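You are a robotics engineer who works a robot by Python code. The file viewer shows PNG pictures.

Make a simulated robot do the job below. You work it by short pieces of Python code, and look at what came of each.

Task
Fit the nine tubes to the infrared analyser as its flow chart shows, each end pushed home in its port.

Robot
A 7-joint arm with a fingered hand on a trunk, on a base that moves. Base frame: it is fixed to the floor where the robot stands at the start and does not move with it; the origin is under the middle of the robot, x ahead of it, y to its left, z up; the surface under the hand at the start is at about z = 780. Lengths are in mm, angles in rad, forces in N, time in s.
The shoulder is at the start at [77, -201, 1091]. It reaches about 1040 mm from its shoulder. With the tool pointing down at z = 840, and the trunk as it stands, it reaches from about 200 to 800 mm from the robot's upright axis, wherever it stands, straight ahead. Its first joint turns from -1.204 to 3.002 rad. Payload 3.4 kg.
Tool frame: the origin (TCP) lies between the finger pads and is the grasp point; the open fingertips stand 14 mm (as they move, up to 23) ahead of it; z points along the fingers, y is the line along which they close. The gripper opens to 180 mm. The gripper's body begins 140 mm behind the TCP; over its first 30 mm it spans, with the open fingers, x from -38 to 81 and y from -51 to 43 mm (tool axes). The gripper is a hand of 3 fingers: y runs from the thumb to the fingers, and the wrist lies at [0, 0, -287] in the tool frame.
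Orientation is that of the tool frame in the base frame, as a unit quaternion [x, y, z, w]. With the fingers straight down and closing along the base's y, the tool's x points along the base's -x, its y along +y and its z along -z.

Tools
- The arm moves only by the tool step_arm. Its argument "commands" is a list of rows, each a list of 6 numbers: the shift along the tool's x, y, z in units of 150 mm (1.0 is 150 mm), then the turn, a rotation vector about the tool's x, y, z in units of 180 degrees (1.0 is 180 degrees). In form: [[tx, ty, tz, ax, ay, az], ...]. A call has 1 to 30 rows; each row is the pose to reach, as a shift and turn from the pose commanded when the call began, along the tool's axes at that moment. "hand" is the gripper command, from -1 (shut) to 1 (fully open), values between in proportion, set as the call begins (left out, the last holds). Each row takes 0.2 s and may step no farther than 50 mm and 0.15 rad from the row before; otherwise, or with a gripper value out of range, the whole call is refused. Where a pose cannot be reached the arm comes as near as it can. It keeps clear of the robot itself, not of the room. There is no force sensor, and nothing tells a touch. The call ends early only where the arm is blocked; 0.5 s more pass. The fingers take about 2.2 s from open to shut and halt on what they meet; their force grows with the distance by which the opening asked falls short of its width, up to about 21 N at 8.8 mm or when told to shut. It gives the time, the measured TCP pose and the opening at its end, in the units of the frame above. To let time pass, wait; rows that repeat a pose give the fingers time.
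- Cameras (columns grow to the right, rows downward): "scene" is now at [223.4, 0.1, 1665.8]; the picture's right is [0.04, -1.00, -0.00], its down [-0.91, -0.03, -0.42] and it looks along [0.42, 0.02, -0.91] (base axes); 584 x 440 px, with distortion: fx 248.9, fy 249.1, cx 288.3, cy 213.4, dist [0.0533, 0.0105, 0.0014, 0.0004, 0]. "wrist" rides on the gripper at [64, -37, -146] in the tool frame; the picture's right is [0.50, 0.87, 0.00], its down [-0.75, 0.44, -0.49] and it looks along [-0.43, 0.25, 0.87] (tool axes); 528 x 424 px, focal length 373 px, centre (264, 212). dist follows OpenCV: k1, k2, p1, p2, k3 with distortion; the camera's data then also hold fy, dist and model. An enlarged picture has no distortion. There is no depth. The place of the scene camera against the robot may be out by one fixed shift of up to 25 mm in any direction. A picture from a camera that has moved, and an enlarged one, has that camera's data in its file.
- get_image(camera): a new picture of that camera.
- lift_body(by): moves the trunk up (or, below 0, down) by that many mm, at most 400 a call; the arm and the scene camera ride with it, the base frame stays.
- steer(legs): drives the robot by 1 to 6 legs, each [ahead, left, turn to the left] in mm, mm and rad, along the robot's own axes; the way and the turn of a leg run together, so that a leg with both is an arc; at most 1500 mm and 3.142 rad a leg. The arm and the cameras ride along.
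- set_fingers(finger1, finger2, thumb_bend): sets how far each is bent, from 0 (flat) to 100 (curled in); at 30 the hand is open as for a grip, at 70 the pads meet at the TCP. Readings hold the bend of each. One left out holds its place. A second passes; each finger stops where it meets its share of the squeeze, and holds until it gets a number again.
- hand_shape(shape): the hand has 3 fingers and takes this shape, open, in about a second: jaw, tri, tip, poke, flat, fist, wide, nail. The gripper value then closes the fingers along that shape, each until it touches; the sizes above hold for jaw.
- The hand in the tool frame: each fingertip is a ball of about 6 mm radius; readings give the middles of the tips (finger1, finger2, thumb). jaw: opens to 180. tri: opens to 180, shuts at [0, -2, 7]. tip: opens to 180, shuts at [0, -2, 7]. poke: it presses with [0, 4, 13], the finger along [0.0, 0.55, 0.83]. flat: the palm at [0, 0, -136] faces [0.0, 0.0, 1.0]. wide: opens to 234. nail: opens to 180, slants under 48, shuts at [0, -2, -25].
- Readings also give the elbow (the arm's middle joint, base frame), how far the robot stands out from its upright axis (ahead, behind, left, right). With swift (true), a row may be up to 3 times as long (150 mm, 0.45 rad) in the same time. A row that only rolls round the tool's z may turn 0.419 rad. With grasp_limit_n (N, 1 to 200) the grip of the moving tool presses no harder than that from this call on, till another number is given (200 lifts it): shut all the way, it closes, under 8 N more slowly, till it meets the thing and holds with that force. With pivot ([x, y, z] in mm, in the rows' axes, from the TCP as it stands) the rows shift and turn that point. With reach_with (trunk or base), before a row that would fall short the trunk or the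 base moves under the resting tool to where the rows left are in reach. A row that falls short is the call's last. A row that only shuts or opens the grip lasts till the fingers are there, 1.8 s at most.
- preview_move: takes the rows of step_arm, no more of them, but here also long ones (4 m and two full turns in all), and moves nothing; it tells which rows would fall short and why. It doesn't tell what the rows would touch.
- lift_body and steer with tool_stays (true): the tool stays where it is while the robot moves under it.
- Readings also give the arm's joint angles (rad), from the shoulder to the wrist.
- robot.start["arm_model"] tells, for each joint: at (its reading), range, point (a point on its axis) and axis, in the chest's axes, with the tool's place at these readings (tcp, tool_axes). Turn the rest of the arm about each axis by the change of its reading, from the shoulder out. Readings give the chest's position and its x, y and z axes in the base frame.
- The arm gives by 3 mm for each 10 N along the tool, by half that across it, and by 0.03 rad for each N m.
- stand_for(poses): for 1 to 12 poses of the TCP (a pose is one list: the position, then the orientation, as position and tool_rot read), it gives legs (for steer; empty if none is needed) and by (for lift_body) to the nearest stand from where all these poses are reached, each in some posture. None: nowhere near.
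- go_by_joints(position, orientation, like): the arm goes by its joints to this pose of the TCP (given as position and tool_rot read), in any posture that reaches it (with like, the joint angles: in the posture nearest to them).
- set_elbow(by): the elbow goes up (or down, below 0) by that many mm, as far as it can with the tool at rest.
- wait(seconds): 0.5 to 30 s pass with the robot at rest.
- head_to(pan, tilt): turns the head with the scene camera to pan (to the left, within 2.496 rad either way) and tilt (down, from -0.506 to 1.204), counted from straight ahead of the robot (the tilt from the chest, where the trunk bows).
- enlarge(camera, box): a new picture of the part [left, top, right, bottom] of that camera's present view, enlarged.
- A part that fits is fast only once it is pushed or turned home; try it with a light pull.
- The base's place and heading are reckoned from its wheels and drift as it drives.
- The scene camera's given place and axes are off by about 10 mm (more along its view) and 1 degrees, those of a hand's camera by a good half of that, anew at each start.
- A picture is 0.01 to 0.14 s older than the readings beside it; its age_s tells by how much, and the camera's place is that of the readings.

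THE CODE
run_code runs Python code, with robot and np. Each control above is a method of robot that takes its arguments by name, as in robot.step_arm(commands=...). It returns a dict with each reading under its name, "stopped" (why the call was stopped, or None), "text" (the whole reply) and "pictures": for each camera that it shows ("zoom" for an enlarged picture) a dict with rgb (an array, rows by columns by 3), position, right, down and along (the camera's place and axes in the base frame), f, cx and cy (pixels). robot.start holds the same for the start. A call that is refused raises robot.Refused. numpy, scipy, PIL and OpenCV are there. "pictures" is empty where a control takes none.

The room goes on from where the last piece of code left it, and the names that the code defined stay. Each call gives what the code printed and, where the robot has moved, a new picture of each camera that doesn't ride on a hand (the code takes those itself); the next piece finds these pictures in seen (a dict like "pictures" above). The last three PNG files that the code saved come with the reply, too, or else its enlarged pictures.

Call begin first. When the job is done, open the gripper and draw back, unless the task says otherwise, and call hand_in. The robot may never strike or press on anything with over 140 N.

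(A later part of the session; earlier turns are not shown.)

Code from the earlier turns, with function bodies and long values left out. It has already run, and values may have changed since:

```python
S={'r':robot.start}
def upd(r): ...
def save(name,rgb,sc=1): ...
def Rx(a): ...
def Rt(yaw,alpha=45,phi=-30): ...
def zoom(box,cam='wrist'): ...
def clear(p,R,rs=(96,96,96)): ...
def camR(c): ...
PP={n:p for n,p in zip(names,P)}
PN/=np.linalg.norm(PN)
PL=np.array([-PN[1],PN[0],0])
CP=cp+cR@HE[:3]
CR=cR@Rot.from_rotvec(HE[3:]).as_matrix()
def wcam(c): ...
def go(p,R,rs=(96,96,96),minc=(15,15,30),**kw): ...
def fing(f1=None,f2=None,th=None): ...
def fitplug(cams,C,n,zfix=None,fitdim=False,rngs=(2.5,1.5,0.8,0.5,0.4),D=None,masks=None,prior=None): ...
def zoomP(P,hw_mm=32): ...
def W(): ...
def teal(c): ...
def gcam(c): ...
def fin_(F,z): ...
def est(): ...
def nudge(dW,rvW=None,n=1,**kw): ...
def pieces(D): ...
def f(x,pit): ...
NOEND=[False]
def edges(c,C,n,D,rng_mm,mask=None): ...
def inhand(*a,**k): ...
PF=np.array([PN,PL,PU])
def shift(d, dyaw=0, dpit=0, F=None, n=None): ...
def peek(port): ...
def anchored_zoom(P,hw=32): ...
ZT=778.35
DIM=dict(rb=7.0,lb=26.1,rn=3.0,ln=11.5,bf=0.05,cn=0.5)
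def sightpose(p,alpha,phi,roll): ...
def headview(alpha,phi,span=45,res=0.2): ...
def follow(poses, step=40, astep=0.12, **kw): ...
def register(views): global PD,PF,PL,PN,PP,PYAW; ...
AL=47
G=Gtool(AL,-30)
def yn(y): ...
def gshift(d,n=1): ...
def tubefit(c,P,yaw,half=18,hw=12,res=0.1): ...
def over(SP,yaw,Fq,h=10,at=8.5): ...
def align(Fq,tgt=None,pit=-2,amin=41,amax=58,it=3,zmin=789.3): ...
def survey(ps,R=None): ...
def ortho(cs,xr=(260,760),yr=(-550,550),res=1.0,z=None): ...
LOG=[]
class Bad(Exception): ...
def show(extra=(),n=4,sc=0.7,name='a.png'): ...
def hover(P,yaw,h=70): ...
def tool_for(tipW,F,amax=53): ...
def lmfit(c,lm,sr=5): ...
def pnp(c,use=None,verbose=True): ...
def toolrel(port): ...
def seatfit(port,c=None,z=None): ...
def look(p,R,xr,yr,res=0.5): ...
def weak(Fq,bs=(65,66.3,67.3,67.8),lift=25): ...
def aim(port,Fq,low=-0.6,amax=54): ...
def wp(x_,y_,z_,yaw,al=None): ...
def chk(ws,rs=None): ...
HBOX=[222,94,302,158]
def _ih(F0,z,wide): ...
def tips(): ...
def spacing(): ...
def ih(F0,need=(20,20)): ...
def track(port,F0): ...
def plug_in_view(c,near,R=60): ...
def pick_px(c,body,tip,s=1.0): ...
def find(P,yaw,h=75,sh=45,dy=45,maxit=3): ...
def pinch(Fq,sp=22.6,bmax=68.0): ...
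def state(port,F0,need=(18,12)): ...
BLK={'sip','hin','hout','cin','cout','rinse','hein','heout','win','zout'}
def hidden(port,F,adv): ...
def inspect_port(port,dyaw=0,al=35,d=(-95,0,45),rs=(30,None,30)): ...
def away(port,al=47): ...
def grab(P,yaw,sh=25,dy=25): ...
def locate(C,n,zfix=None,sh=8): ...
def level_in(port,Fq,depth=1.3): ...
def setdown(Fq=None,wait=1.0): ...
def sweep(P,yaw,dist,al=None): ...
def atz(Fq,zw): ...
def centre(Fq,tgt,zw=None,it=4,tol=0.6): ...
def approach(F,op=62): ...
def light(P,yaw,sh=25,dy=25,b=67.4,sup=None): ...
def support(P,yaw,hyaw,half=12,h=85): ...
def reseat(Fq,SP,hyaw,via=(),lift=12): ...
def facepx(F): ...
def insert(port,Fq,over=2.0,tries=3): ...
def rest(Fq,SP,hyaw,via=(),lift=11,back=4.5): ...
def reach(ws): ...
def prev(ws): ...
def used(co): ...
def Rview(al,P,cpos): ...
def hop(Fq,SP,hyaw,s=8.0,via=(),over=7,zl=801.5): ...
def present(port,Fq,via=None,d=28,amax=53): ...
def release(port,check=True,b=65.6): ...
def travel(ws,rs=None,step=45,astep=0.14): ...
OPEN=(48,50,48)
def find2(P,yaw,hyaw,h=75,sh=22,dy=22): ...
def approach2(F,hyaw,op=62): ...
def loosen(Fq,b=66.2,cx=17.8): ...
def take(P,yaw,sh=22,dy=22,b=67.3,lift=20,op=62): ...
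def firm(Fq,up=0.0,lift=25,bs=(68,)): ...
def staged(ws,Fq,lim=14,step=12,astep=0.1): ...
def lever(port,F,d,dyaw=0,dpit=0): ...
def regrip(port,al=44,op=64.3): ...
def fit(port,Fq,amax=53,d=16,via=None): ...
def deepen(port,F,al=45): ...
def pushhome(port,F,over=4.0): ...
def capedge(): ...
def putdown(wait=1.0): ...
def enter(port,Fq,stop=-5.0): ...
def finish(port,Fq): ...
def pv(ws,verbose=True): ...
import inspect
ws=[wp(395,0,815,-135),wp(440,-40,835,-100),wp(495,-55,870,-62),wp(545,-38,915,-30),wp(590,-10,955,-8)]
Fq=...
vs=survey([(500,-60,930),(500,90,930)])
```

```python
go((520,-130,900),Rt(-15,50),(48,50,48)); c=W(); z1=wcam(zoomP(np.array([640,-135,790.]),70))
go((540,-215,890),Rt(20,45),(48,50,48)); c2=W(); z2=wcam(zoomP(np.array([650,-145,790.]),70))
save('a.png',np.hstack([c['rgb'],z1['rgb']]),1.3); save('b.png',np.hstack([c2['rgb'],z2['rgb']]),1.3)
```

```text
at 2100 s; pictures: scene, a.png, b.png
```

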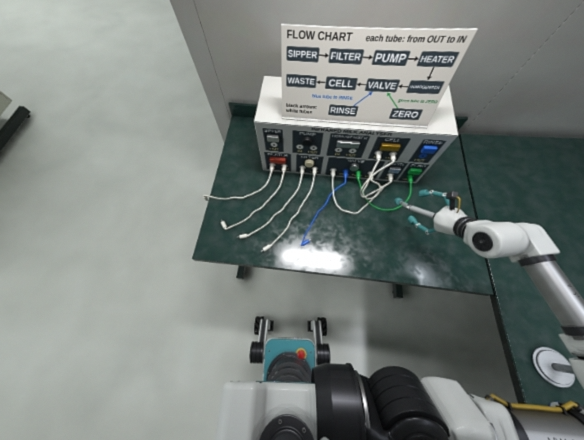

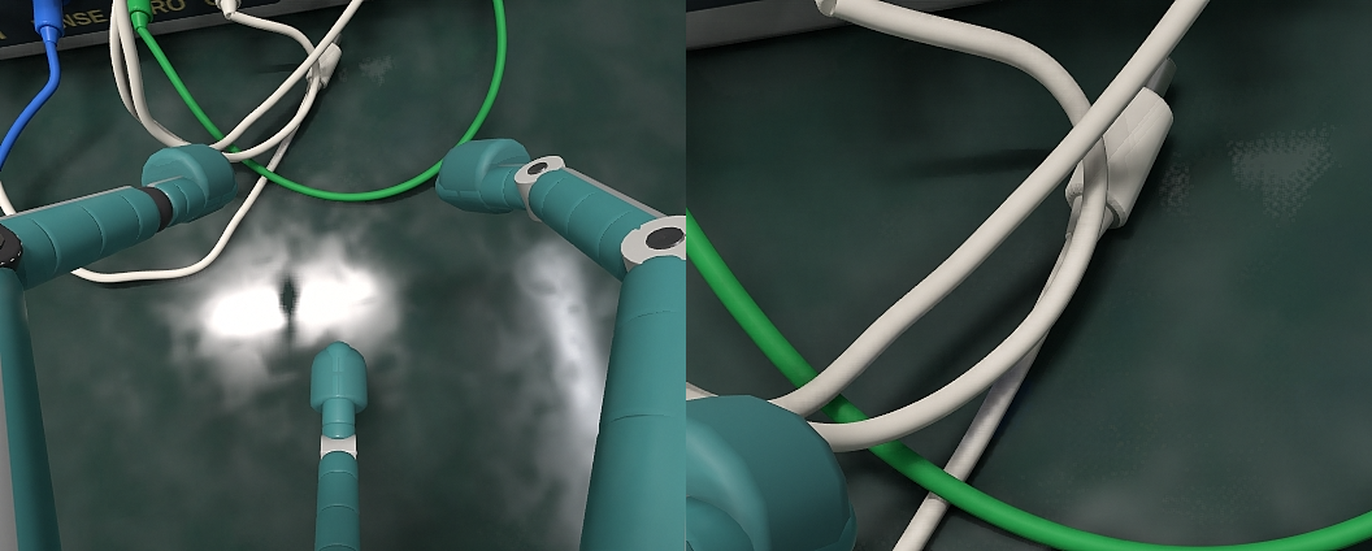

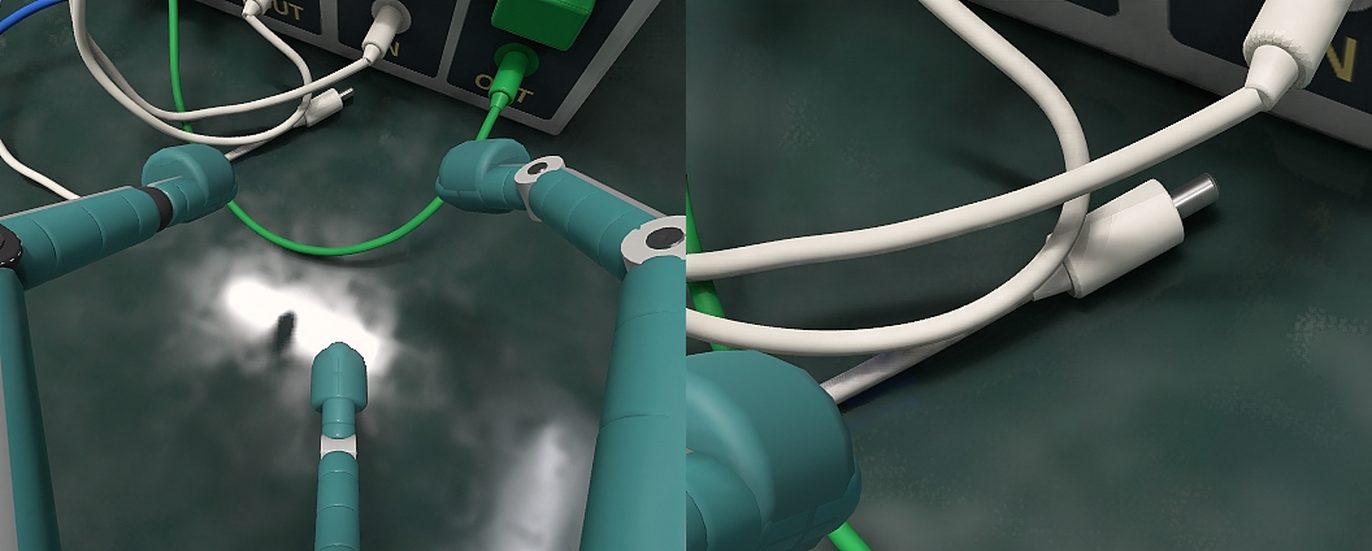

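```python
go((500,-20,880),Rt(0,47),(48,50,48))
sweep((582,-20),0,125)
vs=survey([(480,-130,930),(480,30,930)])
save('a.png',ortho(vs,xr=(330,700),yr=(-300,300),res=0.5)); save('b.png',np.hstack([v['rgb'] for v in vs]),1.2)
```

```text
at 2126 s; pictures: scene, a.png, b.png
```

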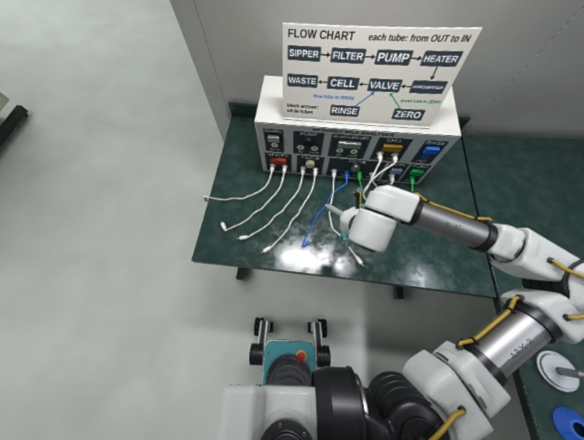

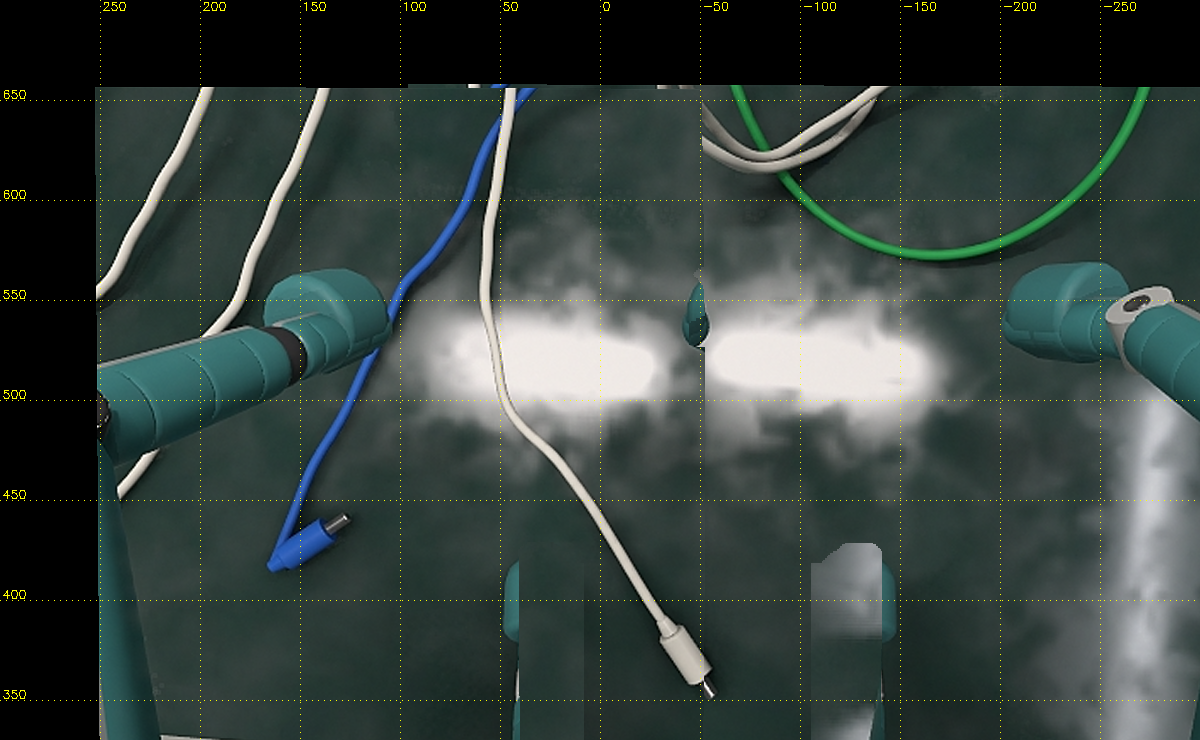

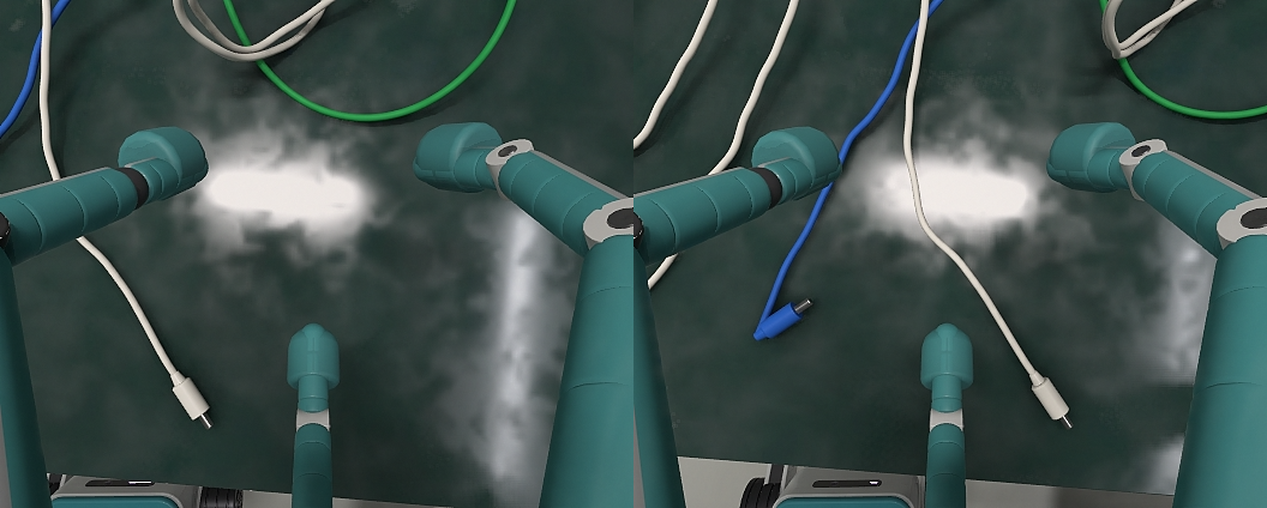

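```python
out=[]
for p,al in(((470,-165,850),35),((530,-165,880),62)):
    go(p,Rt(0,al),(48,50,48)); z=wcam(zoomP(np.array([572,-165,783.]),40)); P2,y2=tubefit(z,(572,-165),-90,half=10); out.append((z['position'].copy(),P2)); LOG.append(z['rgb'])
(o1,a1),(o2,a2)=out
d1=(a1-o1)[[0,2]]; d2=(a2-o2)[[0,2]]; t=np.linalg.solve(np.c_[d1,-d2],(o2-o1)[[0,2]]); X=o1[[0,2]]+t[0]*d1; print(o1,o2,X,'height',X[1]-ZT)
show(n=2,sc=1)
```

```text
tube [ 578.47 -165.    780.85] yaw -85.3 dia 5.4 inl 0.71
tube [ 573.43 -165.    780.85] yaw -89.8 dia 5.1 inl 1.00
[ 389.93 -166.55 1001.27] [ 527.64 -167.21 1049.94] [572.17 788.21] height 9.863214243779112
at 2130 s; pictures: scene, a.png
```

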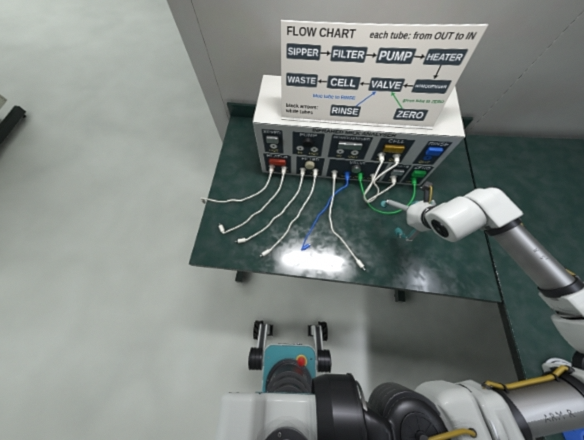

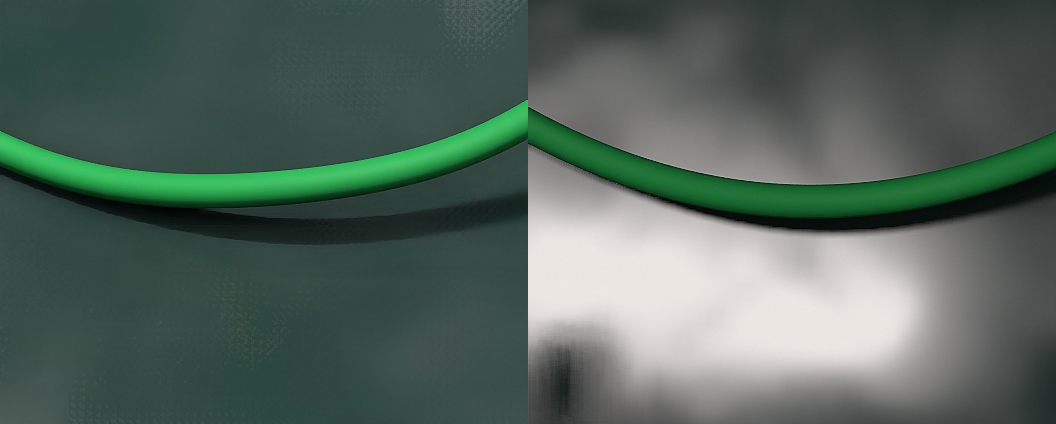

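```python
LOG.clear()
print(S['r']['chest position'])
try:
    travel([wp(470,-120,900,-45,47),wp(420,-60,890,-100,47),hover((371,-43),-148,80)],OPEN)
    Fq=take((371,-43),-148,b=67,lift=22); S['Fq']=Fq
    Fq=staged([wp(425,-80,814,-112),wp(485,-115,815,-75),wp(535,-135,816,-48)],Fq,lim=12)
except Bad as e: print('BAD',e)
show(n=3,extra=[W()['rgb']])
```

```text
[4.7, 194.1, 1107.0]
chk [100.94  39.78  90.78  -0.     0.11]
every row is in reach
plug [374.91 -41.39 784.25] yaw -145.8 pit -0.3 [[125, 37]]
ih C [17.96  0.66 -5.53] yaw 0.3 pit 0.5 [[41, 35]] tips mid [13.87 -0.12  2.88] sp 42.1
  centred [17.64  0.64 -4.69]
  tcp [388.79 -31.34 790.15]
ih C [16.83 -0.26 -5.6 ] yaw 1.1 pit 0.8 [[36, 36]] tips mid [ 9.42  0.13 -1.19] sp 22.6
ih C [16.88 -0.25 -5.73] yaw 1.0 pit 3.8 [[35, 30]] tips mid [ 9.42  0.13 -1.19] sp 22.6
ih C [17.18 -0.4  -6.48] yaw -0.5 pit 5.6 [[38, 45]] tips mid [ 9.42  0.13 -1.19] sp 22.6
ih C [16.98 -0.53 -5.94] yaw -1.8 pit 5.5 [[36, 44]] tips mid [ 9.42  0.13 -1.19] sp 22.6
ih C [16.87 -0.64 -5.57] yaw -2.8 pit 6.8 [[37, 42]] tips mid [ 9.42  0.13 -1.19] sp 22.6
at 2149 s; pictures: scene, a.png
```

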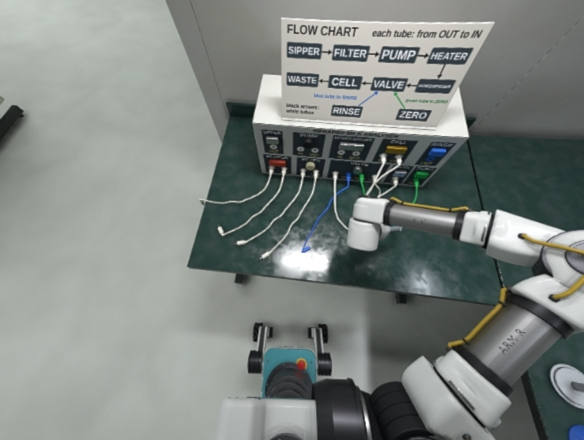

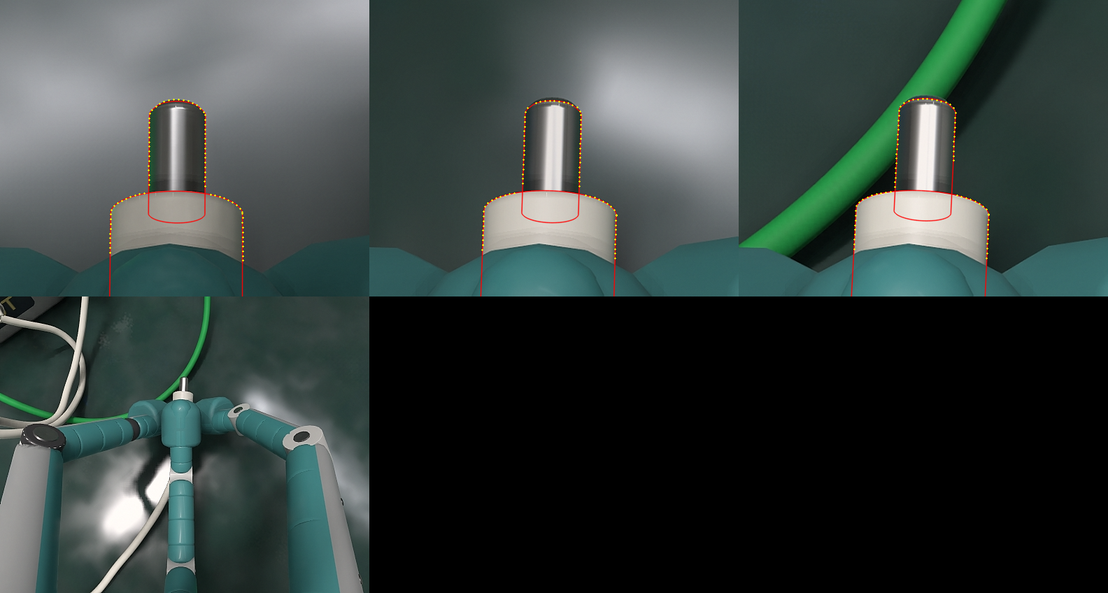

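```python
try:
    Fq=hop(Fq,(572.5,-170),-42,s=9.0,over=1,zl=811); S['Fq']=Fq
    nudge(Fq['tp']+[0,0,795.5]-est()[0],n=2); tp_=Fq['tp']; Fq=ih(Fq,need=(15,8)); Fq['tp']=tp_; S['Fq']=Fq; print(est()[0])
except Bad as e: print('BAD',e)
show(n=2,extra=[W()['rgb']],sc=1)
```

```text
chk [ 98.62  21.96 170.72  -0.     0.38]
every row is in reach
ih C [16.88 -0.65 -6.01] yaw -3.0 pit 4.8 [[36, 37]] tips mid [ 9.42  0.13 -1.19] sp 22.6
ih C [16.81 -0.59 -5.7 ] yaw -2.4 pit 4.1 [[36, 31]] tips mid [ 9.42  0.13 -1.19] sp 22.6
[ 566.57 -164.05  795.29]
at 2153 s; pictures: scene, a.png
```

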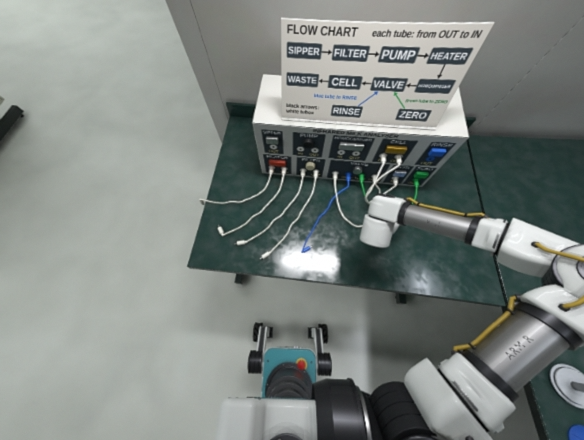

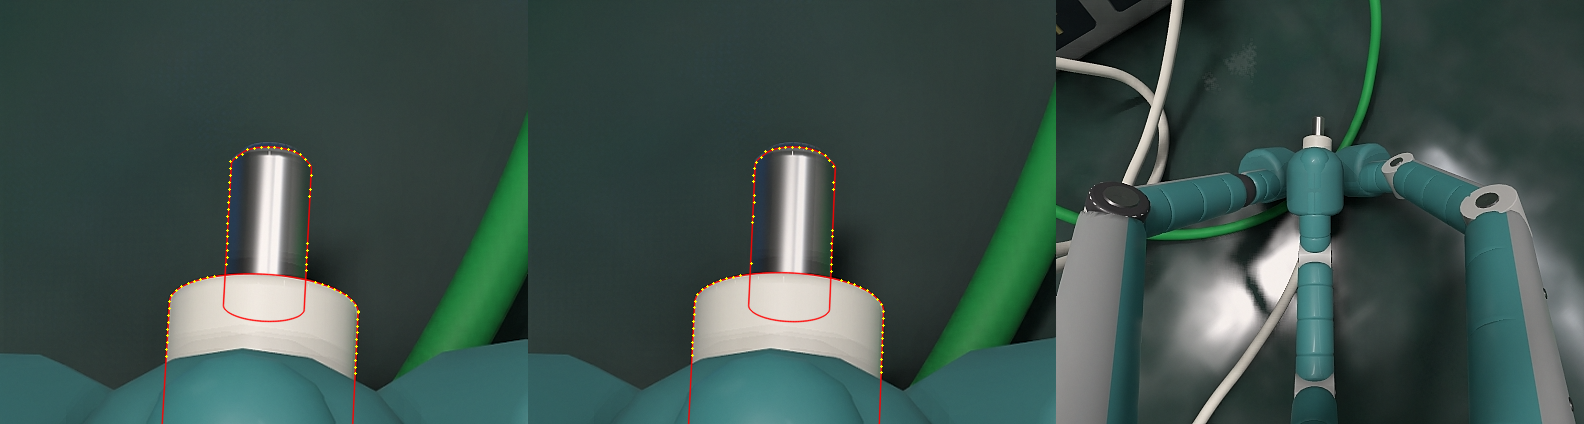

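```python
try:
    Fq=loosen(Fq); S['Fq']=Fq
except Bad as e: print('BAD',e)
show(n=5,extra=[W()['rgb']],sc=0.8)
```

```text
ih C [16.81 -2.9  -1.5 ] yaw -22.4 pit 4.2 [[37, 41]] tips mid [10.67  0.28  0.31] sp 27.5
ih C [17.25 -2.98 -0.67] yaw -20.7 pit 3.5 [[42, 40]] tips mid [11.59  0.04 -0.2 ] sp 27.1
  tcp z 791.3222756918719 plug at rest height [17.54 -2.98 -1.39]
at 2155 s; pictures: scene, a.png
```

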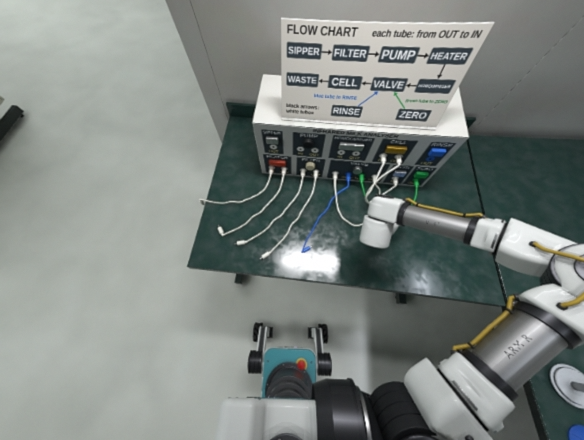

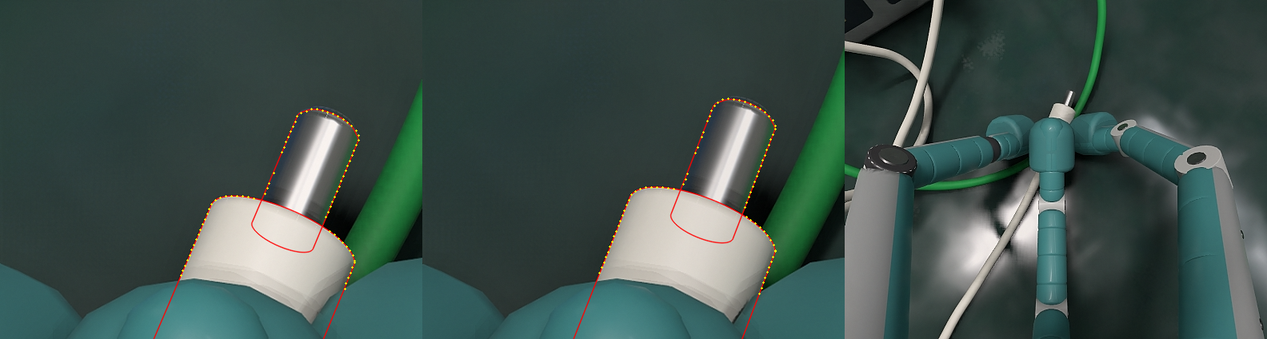

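```python
try:
    fing(67,None,67); Fq=ih(dict(C=np.array([17,-0.5,-0.8]),n=yn(-5)),need=(15,8)); print(tips().ravel())
    Fq=firm(Fq); S['Fq']=Fq
except Bad as e: print('BAD',e)
show(n=5,extra=[W()['rgb']],sc=0.8)
```

```text
ih C [15.68 -2.14 -0.48] yaw -13.8 pit 4.4 [[40, 45]] tips mid [8.47 0.02 0.24] sp 23.0
[  7.95 -11.44   0.58   8.99  11.48  -0.09]
ih C [17.3  -1.71 -1.08] yaw -8.2 pit 7.3 [[46, 41]] tips mid [10.14 -0.78 -2.3 ] sp 21.4
ih C [17.3  -1.85 -1.4 ] yaw -7.5 pit 8.0 [[44, 42]] tips mid [10.14 -0.78 -2.3 ] sp 21.4
  depth [-0.  -0.1 -0.1] behind centre 7.3 [[10.8, -11.5, -3.0], [9.5, 9.9, -1.7]]
at 2158 s; pictures: scene, a.png
```

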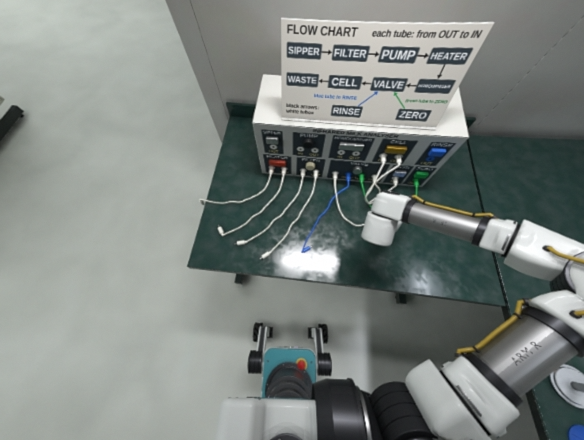

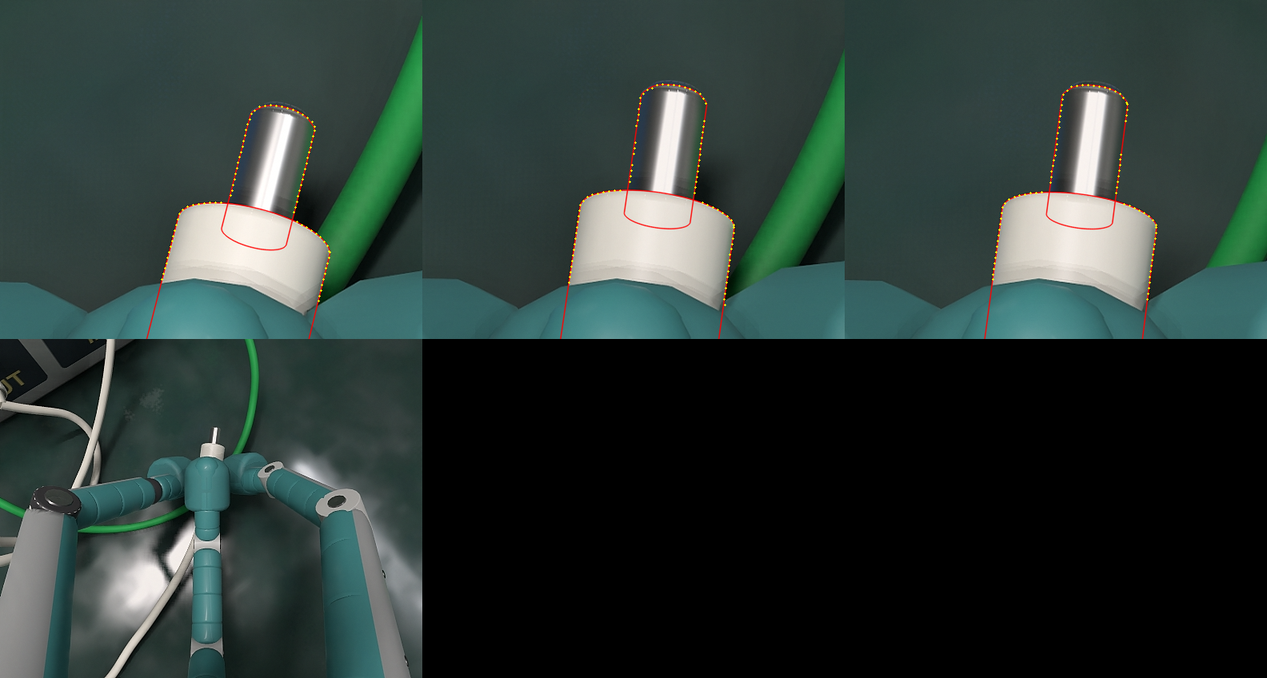

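```python
ws=[wp(515,-125,825,-45),wp(505,-70,860,-40),wp(535,-25,915,-20),wp(595,-5,957,0)]
try:
    r=pv(chk(ws))
    if 'every row' not in r['text']: raise Bad('reach')
    Fq=staged(ws,Fq,lim=18,step=18,astep=0.13); print(tips().ravel())
    Fq=present('hout',Fq,d=14,amax=53); S['Fq']=Fq
except Bad as e: print('BAD',e)
show(n=6)
```

```text
chk [ 95.11  31.15 180.89  -0.     0.27]
every row is in reach
ih C [17.29 -1.84 -1.37] yaw -7.5 pit 8.6 [[45, 14]] tips mid [10.14 -0.78 -2.3 ] sp 21.4
ih C [17.33 -1.79 -1.38] yaw -7.3 pit 10.0 [[46, 23]] tips mid [10.14 -0.78 -2.3 ] sp 21.4
ih C [17.26 -1.75 -1.15] yaw -7.0 pit 11.6 [[46, 30]] tips mid [10.14 -0.78 -2.3 ] sp 21.4
ih C [16.89 -1.45 -0.45] yaw -4.0 pit 14.0 [[45, 51]] tips mid [10.14 -0.78 -2.3 ] sp 21.4
[ 10.76 -11.46  -2.96   9.52   9.91  -1.65]
[ 57.37 164.22 207.99   0.     0.55]
ih C [16.39 -1.06  0.54] yaw -1.2 pit 17.8 [[45, 52]] tips mid [10.14 -0.78 -2.3 ] sp 21.4
   tip rel [-15.67   1.82   2.3 ] ang [ 2.68 12.  ] marks 4 [ 0.17  0.13 -0.13]
at 2167 s; pictures: scene, a.png
```

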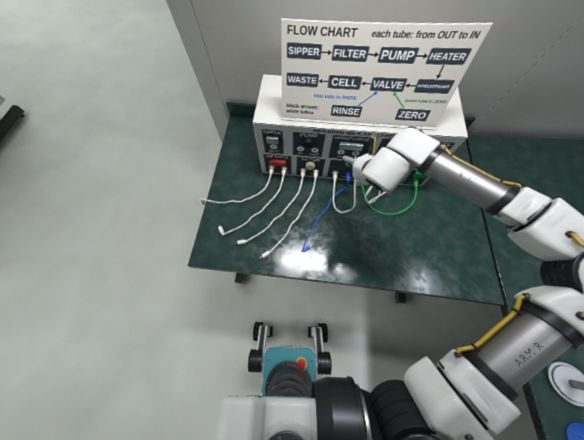

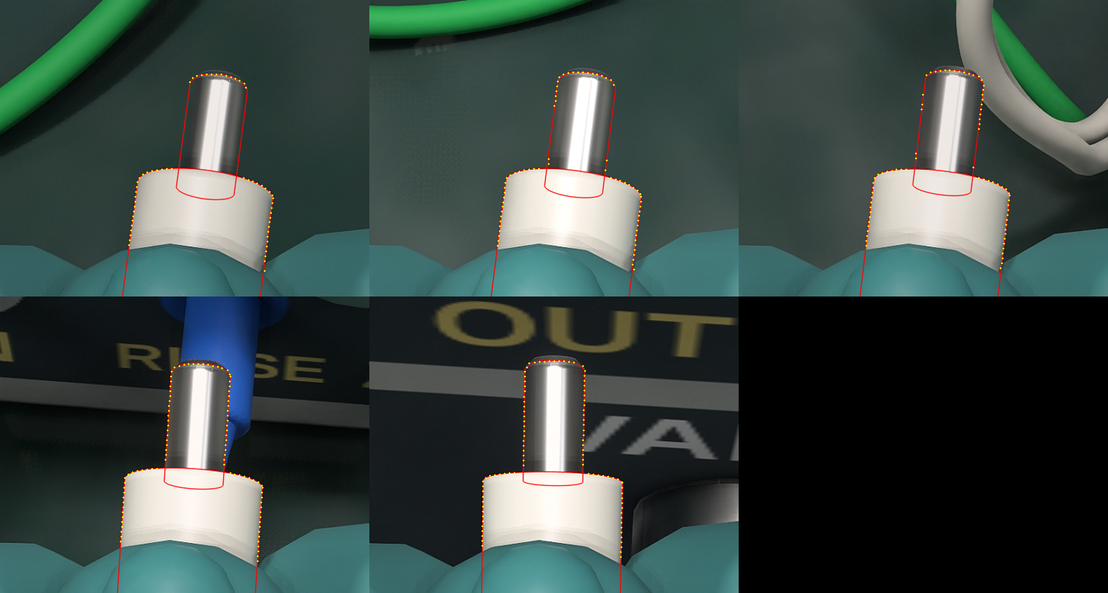

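```python
port='hout'
try:
    shift(np.array([-4.5,0,0.8])-Fq['rel'],-Fq['ang'][0],-1.0,Fq); Fq=state(port,Fq); S['Fq']=Fq
    e=np.array([-2.0,0,0.08*Fq['ang'][1]])-Fq['rel']; shift(e*[0.9,0.8,0.8]); Fq=state(port,Fq); S['Fq']=Fq
except Bad as e: print('BAD',e)
show(n=2,sc=1)
```

```text
ih C [17.02 -0.88 -0.68] yaw 0.3 pit 30.3 [[46, 52]] tips mid [10.72 -0.83 -2.04] sp 21.6
   tip rel [-5.63  0.73  4.05] ang [ 1.53 23.09] marks 4 [1.26 0.78 0.38]
ih C [15.33 -0.66  2.03] yaw 2.9 pit 27.2 [[44, 42]] tips mid [10.96 -0.48 -1.74] sp 21.0
   tip rel [-3.54  2.04  4.35] ang [ 3.92 20.08] marks 3 [0.29 0.02 0.33]
at 2171 s; pictures: scene, a.png
```

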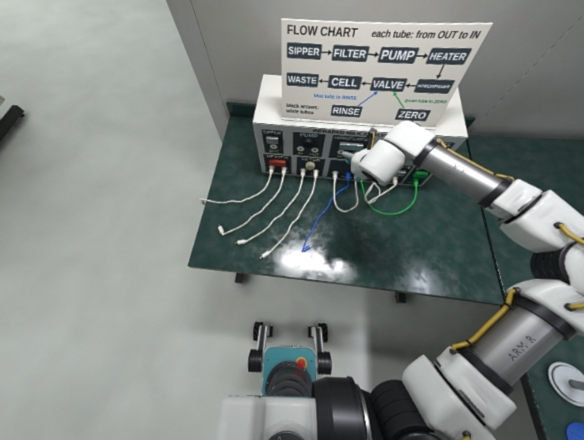

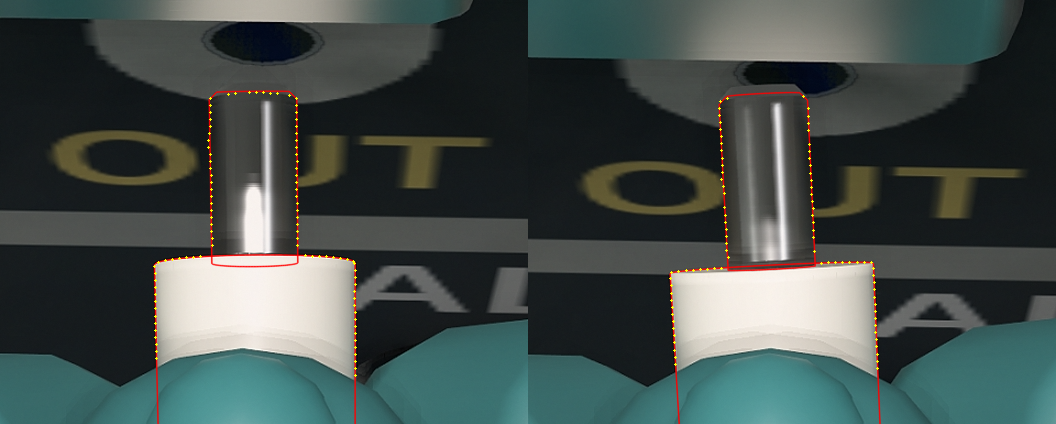

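```python
print(np.array(S['r']['fingertips'])@G, S['r']['bend'], AL, G)
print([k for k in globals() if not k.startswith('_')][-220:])
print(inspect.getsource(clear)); print(DIM)
```

```text
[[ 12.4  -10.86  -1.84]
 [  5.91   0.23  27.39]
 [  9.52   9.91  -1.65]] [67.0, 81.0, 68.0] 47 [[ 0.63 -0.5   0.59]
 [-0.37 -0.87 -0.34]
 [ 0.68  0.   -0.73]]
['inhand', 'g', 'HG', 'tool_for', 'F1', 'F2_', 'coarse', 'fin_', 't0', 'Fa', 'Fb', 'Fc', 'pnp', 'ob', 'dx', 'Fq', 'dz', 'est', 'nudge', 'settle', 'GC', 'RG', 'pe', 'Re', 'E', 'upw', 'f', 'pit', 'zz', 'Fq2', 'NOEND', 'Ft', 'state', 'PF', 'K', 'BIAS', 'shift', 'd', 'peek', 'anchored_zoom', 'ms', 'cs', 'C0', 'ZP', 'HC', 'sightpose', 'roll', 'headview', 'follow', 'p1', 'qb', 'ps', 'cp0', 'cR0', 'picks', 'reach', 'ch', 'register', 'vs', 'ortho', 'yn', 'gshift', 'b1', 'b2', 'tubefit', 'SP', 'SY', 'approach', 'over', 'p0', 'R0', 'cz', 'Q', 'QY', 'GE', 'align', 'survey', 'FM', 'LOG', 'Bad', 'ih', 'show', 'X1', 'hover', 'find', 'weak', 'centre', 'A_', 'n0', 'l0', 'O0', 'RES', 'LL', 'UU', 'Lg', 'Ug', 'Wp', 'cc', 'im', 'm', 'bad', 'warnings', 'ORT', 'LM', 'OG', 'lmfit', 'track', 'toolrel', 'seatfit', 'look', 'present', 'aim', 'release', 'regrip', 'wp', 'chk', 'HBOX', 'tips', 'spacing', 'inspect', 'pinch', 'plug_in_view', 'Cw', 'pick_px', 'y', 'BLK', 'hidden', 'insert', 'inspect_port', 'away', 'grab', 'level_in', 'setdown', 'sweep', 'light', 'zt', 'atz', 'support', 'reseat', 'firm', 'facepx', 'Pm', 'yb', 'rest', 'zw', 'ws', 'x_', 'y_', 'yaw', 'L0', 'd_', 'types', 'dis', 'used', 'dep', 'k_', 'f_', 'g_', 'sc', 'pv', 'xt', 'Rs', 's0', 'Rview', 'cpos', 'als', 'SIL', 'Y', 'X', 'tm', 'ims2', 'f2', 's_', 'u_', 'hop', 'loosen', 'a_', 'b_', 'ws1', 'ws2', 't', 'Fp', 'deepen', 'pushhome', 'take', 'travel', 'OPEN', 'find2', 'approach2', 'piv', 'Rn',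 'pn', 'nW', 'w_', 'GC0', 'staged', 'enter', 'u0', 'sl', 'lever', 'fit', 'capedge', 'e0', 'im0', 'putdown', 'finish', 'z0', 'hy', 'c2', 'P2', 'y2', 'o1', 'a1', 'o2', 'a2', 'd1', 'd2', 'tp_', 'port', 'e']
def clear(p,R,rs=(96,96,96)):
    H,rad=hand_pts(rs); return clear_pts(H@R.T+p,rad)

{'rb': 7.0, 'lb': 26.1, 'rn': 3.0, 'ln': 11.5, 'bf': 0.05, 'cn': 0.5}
at 2171 s; pictures: none, as the robot has not moved
```

```python
print(BLK if len(str(BLK))<1500 else type(BLK))
def nv(yaw,pit): return np.array([np.cos(np.radians(pit))*np.cos(np.radians(yaw)),np.cos(np.radians(pit))*np.sin(np.radians(yaw)),np.sin(np.radians(pit))])
try:
    Fq=state(port,dict(C=np.array([16.8,-0.6,-0.5]),n=nv(3,37))); S['Fq']=Fq
except Bad as e: print('BAD',e)
show(n=1,extra=[W()['rgb']],sc=1.3)
```

```text
{'win', 'cout', 'hein', 'hout', 'hin', 'rinse', 'cin', 'sip', 'heout', 'zout'}
ih C [16.46 -0.61  2.35] yaw 2.9 pit 28.3 [[36, 43]] tips mid [10.96 -0.48 -1.74] sp 21.0
   tip rel [-2.55  2.11  5.  ] ang [ 3.91 21.28] marks 3 [0.3  0.04 0.32]
at 2171 s; pictures: a.png
```

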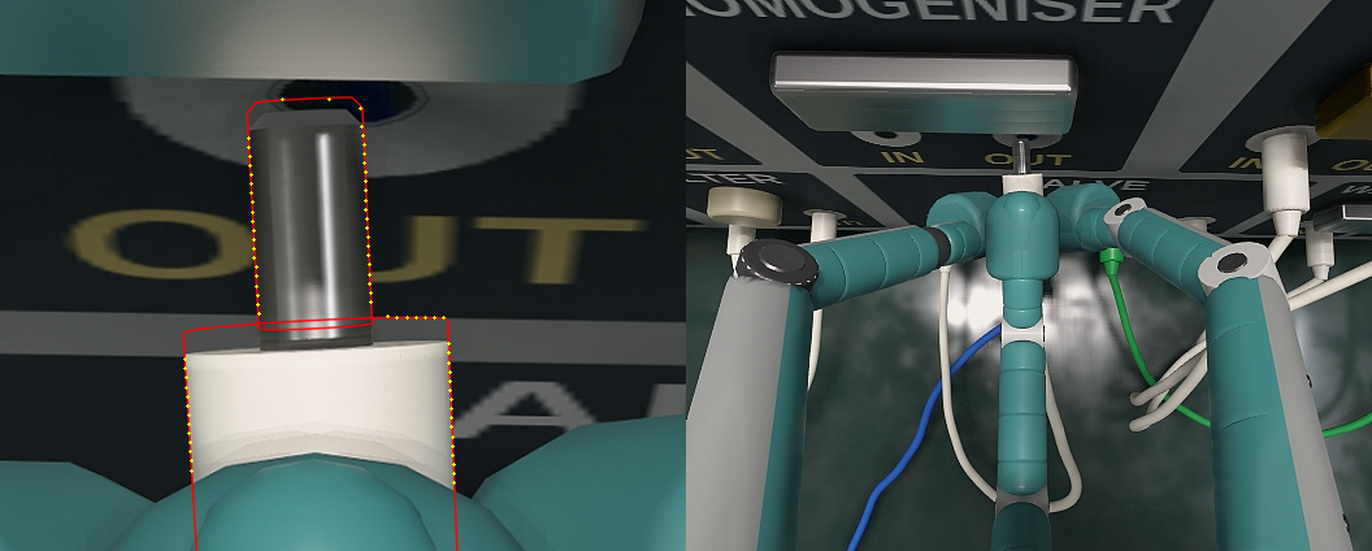

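```python
def ihp(port,F0,pin,w=1.0):
    # in-hand fit with the plug's axis held near the pinch point
    z=gcam(zoom(HBOX)); m=teal(z); NOEND[0]=True; best=None
    try:
        def pr(C,n):
            d=pin-C; d=d-n*(d@n); return d*w
        for dp in(-6,0,6):
            for s in(6,7.5):
                n=nv(F0['yaw'],F0['pit']+dp)
                try: F=fitplug([z],pin+s*n,n,rngs=(1.2,0.7,0.4,0.25),masks=[m],prior=pr)
                except ValueError: continue
                F['score']=F['inl'][0][0]+0.6*F['inl'][0][1]
                if best is None or F['score']>best['score']: best=F
    finally: NOEND[0]=False
    F=fin_(best,z); LOG.append(F['im'])
    c,ob,dx=pnp(W(),verbose=False); R=camR(c)@CR.T; p=c['position']-R@CP
    RG=R@G; tip=p+RG@(F['C']+24.6*F['n']); n=RG@F['n']
    F.update(p=p,R=R,tipW=tip,nW=n,rel=PF@(tip-PP[port]),ang=np.degrees([np.arctan2(n@PL,n@PN),np.arcsin(n[2])]),tool=PF@(p-PP[port]))
    F['face']=PF@(tip-11.55*n-PP[port])
    print('C',F['C'],'yaw %.1f pit %.1f'%(F['yaw'],F['pit']),F['inl'],'tip',F['rel'],'ang',F['ang'],'tool',F['tool'],len(ob)); return F
try:
    shift([0.3,-2.0,-3.0]); pinG=np.array([10.3,-0.9,-2.4]); Fq=ihp(port,dict(yaw=3,pit=32),pinG); S['Fq']=Fq
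except Bad as e: print('BAD',e)
show(n=1,extra=[Fq['z']['rgb']],sc=1.3)
```

```text
C [16.   -0.62  0.38] yaw 2.9 pit 25.5 [[44, 52]] tip [-1.95 -0.42 -0.52] ang [ 3.9  18.49] tool [-41.17  -1.74  -6.74] 3
at 2171 s; pictures: scene, a.png
```

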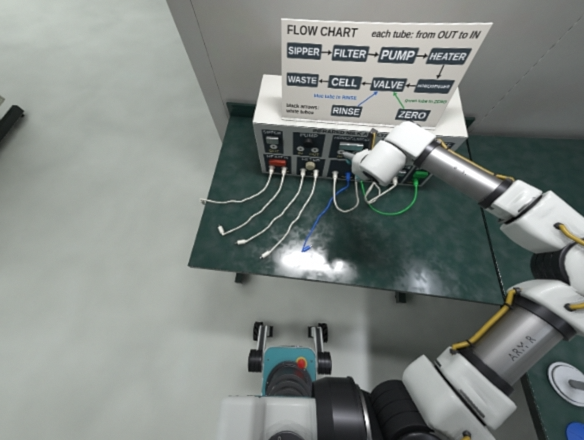

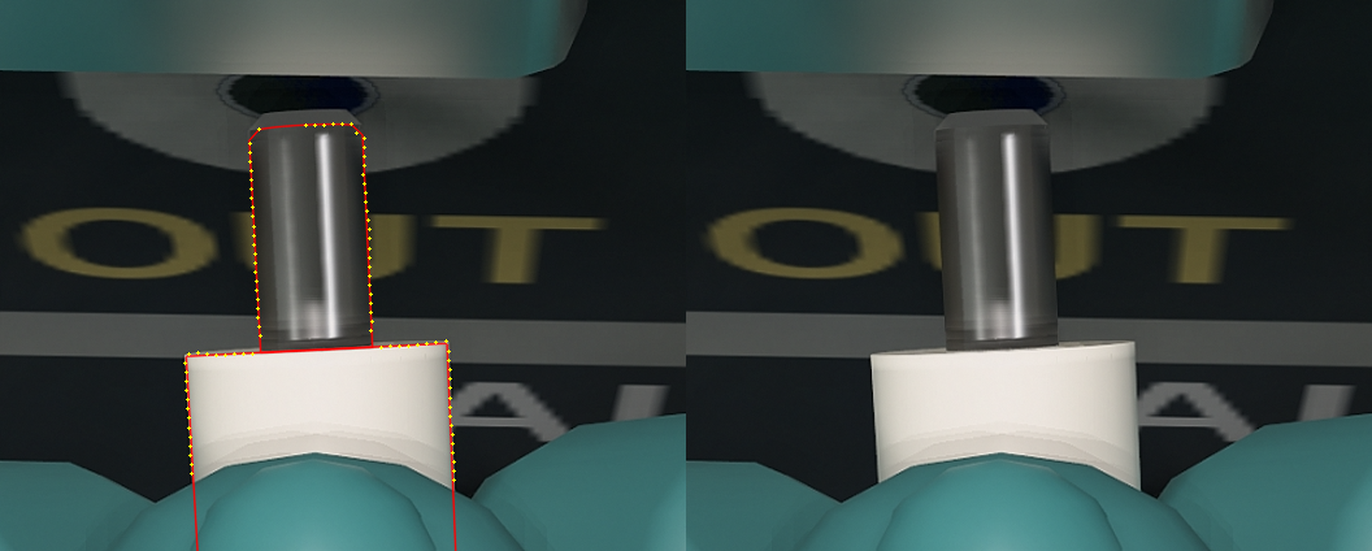

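```python
try:
    shift([1.8,0.3,0.8]); Fq=ihp(port,dict(yaw=3,pit=27),pinG); S['Fq']=Fq; z1=Fq['z']['rgb']
    shift([1.5,0.0,0.5]); Fq=ihp(port,dict(yaw=3,pit=27),pinG); S['Fq']=Fq
except Bad as e: print('BAD',e)
LOG.clear(); show(n=0,extra=[z1,Fq['z']['rgb']],sc=1.3)
```

```text
C [15.96 -0.6   0.34] yaw 2.9 pit 25.5 [[44, 53]] tip [-0.15 -0.46 -0.5 ] ang [ 3.88 18.36] tool [-39.34  -1.76  -6.6 ] 2
C [15.26 -0.61  0.68] yaw 3.9 pit 31.7 [[39, 44]] tip [-1.17 -0.3   3.26] ang [ 4.63 24.57] tool [-38.7   -1.79  -5.74] 2
at 2173 s; pictures: scene, a.png
```

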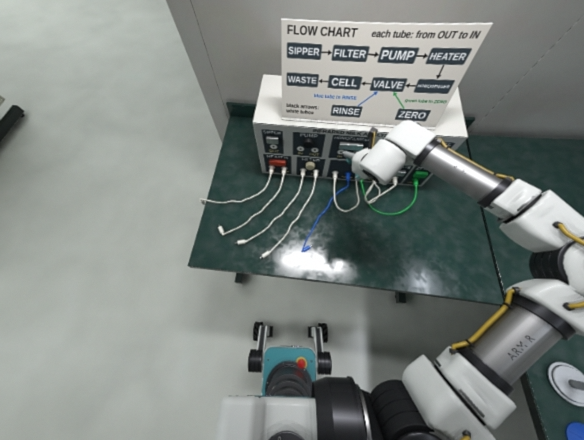

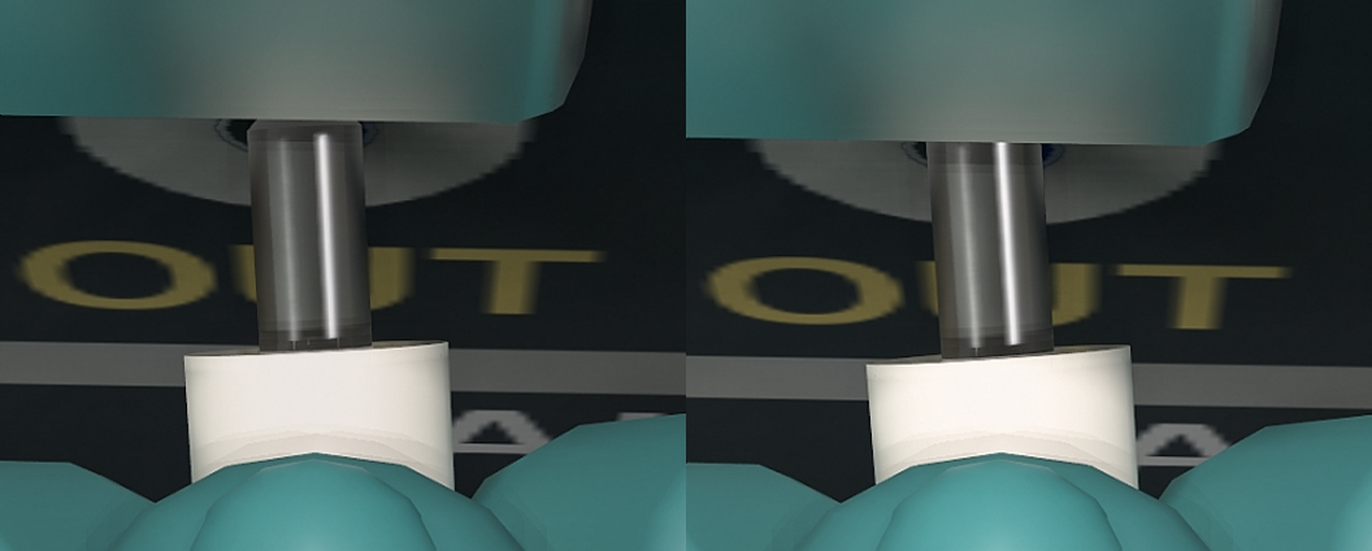

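```python
ims=[]
try:
    for d in([0.5,0.3,1.6],[0.7,0.2,1.8],[0.5,0.0,2.0]):
        shift(d); Fq=ihp(port,dict(yaw=3,pit=25),pinG); S['Fq']=Fq; ims.append(Fq['z']['rgb'])
except Bad as e: print('BAD',e)
show(n=3,extra=ims,sc=0.9)
```

```text
C [15.18 -0.68 -0.  ] yaw 4.6 pit 25.9 [[40, 40]] tip [0.3  0.33 0.79] ang [ 5.45 18.73] tool [-37.97  -1.51  -5.21] 2
C [14.75 -0.89 -0.15] yaw 4.7 pit 26.8 [[39, 37]] tip [-0.16 -0.01  3.33] ang [ 5.42 19.67] tool [-37.85  -1.6   -2.96] 2
C [15.91 -0.73  0.9 ] yaw 3.4 pit 30.5 [[24, 20]] tip [ 0.68 -0.07  7.08] ang [ 4.34 23.23] tool [-37.77  -1.39  -1.5 ] 3
at 2176 s; pictures: scene, a.png
```

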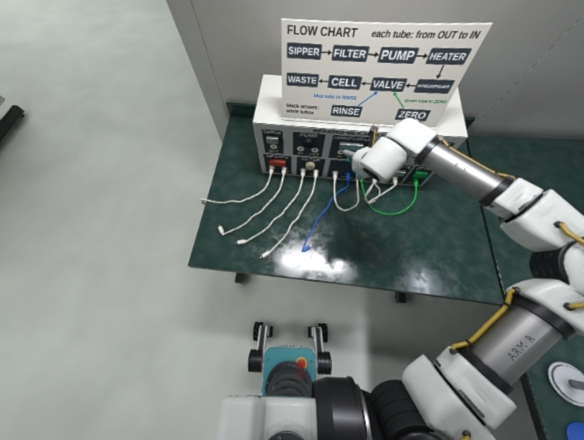

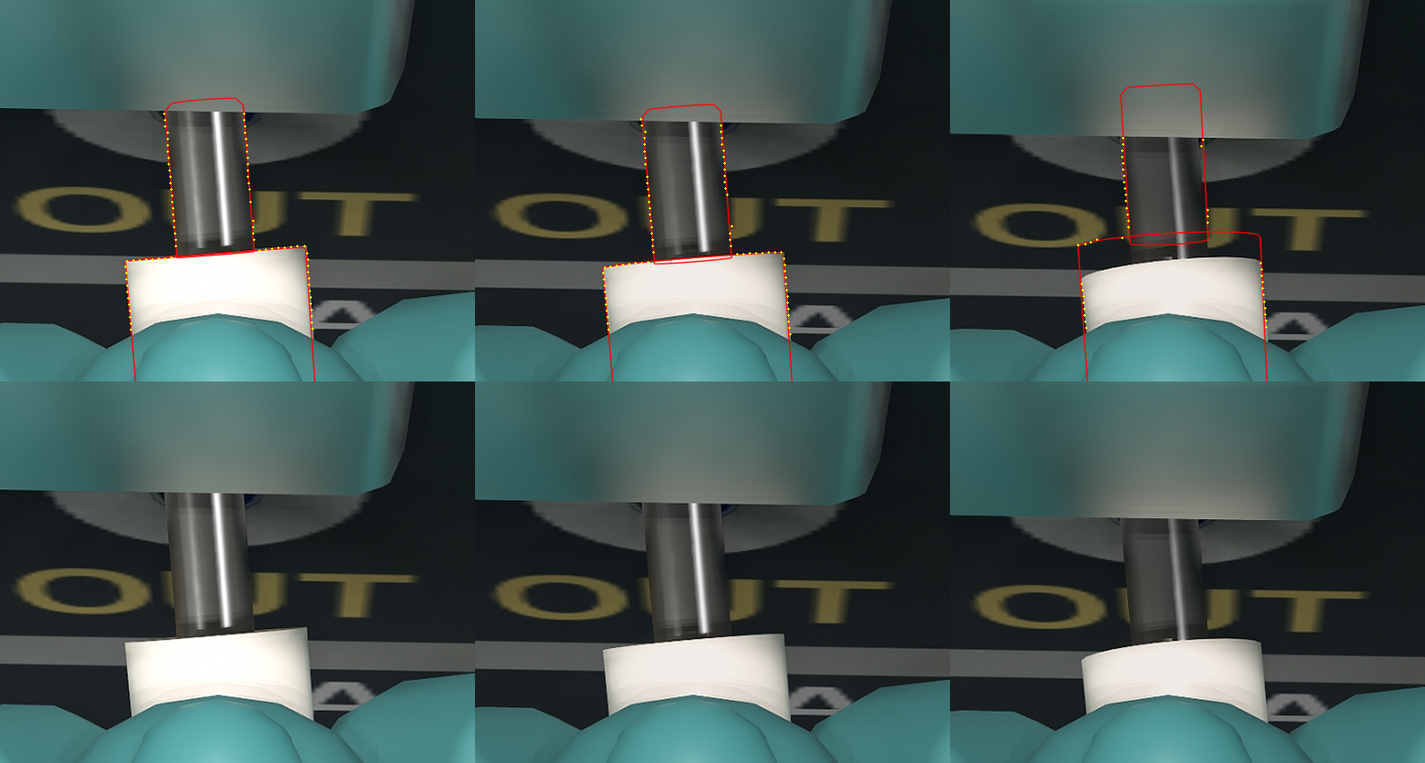

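```python
ims=[]
try:
    pinG=np.array([9.0,-1.2,-2.8])
    Fq=ihp(port,dict(yaw=4.7,pit=17),pinG,w=0.4); ims.append(Fq['z']['rgb']); print(tips().ravel())
    shift([0.0,0.3,2.2]); Fq=ihp(port,dict(yaw=4.7,pit=14),pinG,w=0.4); S['Fq']=Fq; ims.append(Fq['z']['rgb']); print(tips().ravel())
except Bad as e: print('BAD',e)
show(n=2,extra=ims[-1:],sc=0.9)
```

```text
C [14.58 -1.19 -0.25] yaw 5.2 pit 24.5 [[33, 34]] tip [0.03 0.21 3.72] ang [ 6.06 17.3 ] tool [-37.78  -1.39  -1.5 ] 3
[ 10.18 -10.94  -3.08   8.19   8.5   -1.93]
C [13.78 -1.55 -1.33] yaw 5.2 pit 15.8 [[32, 31]] tip [0.07 0.12 1.76] ang [6.18 8.56] tool [-37.64  -1.22   1.16] 3
[  9.53 -12.37  -3.42   8.19   8.5   -1.93]
at 2176 s; pictures: scene, a.png
```

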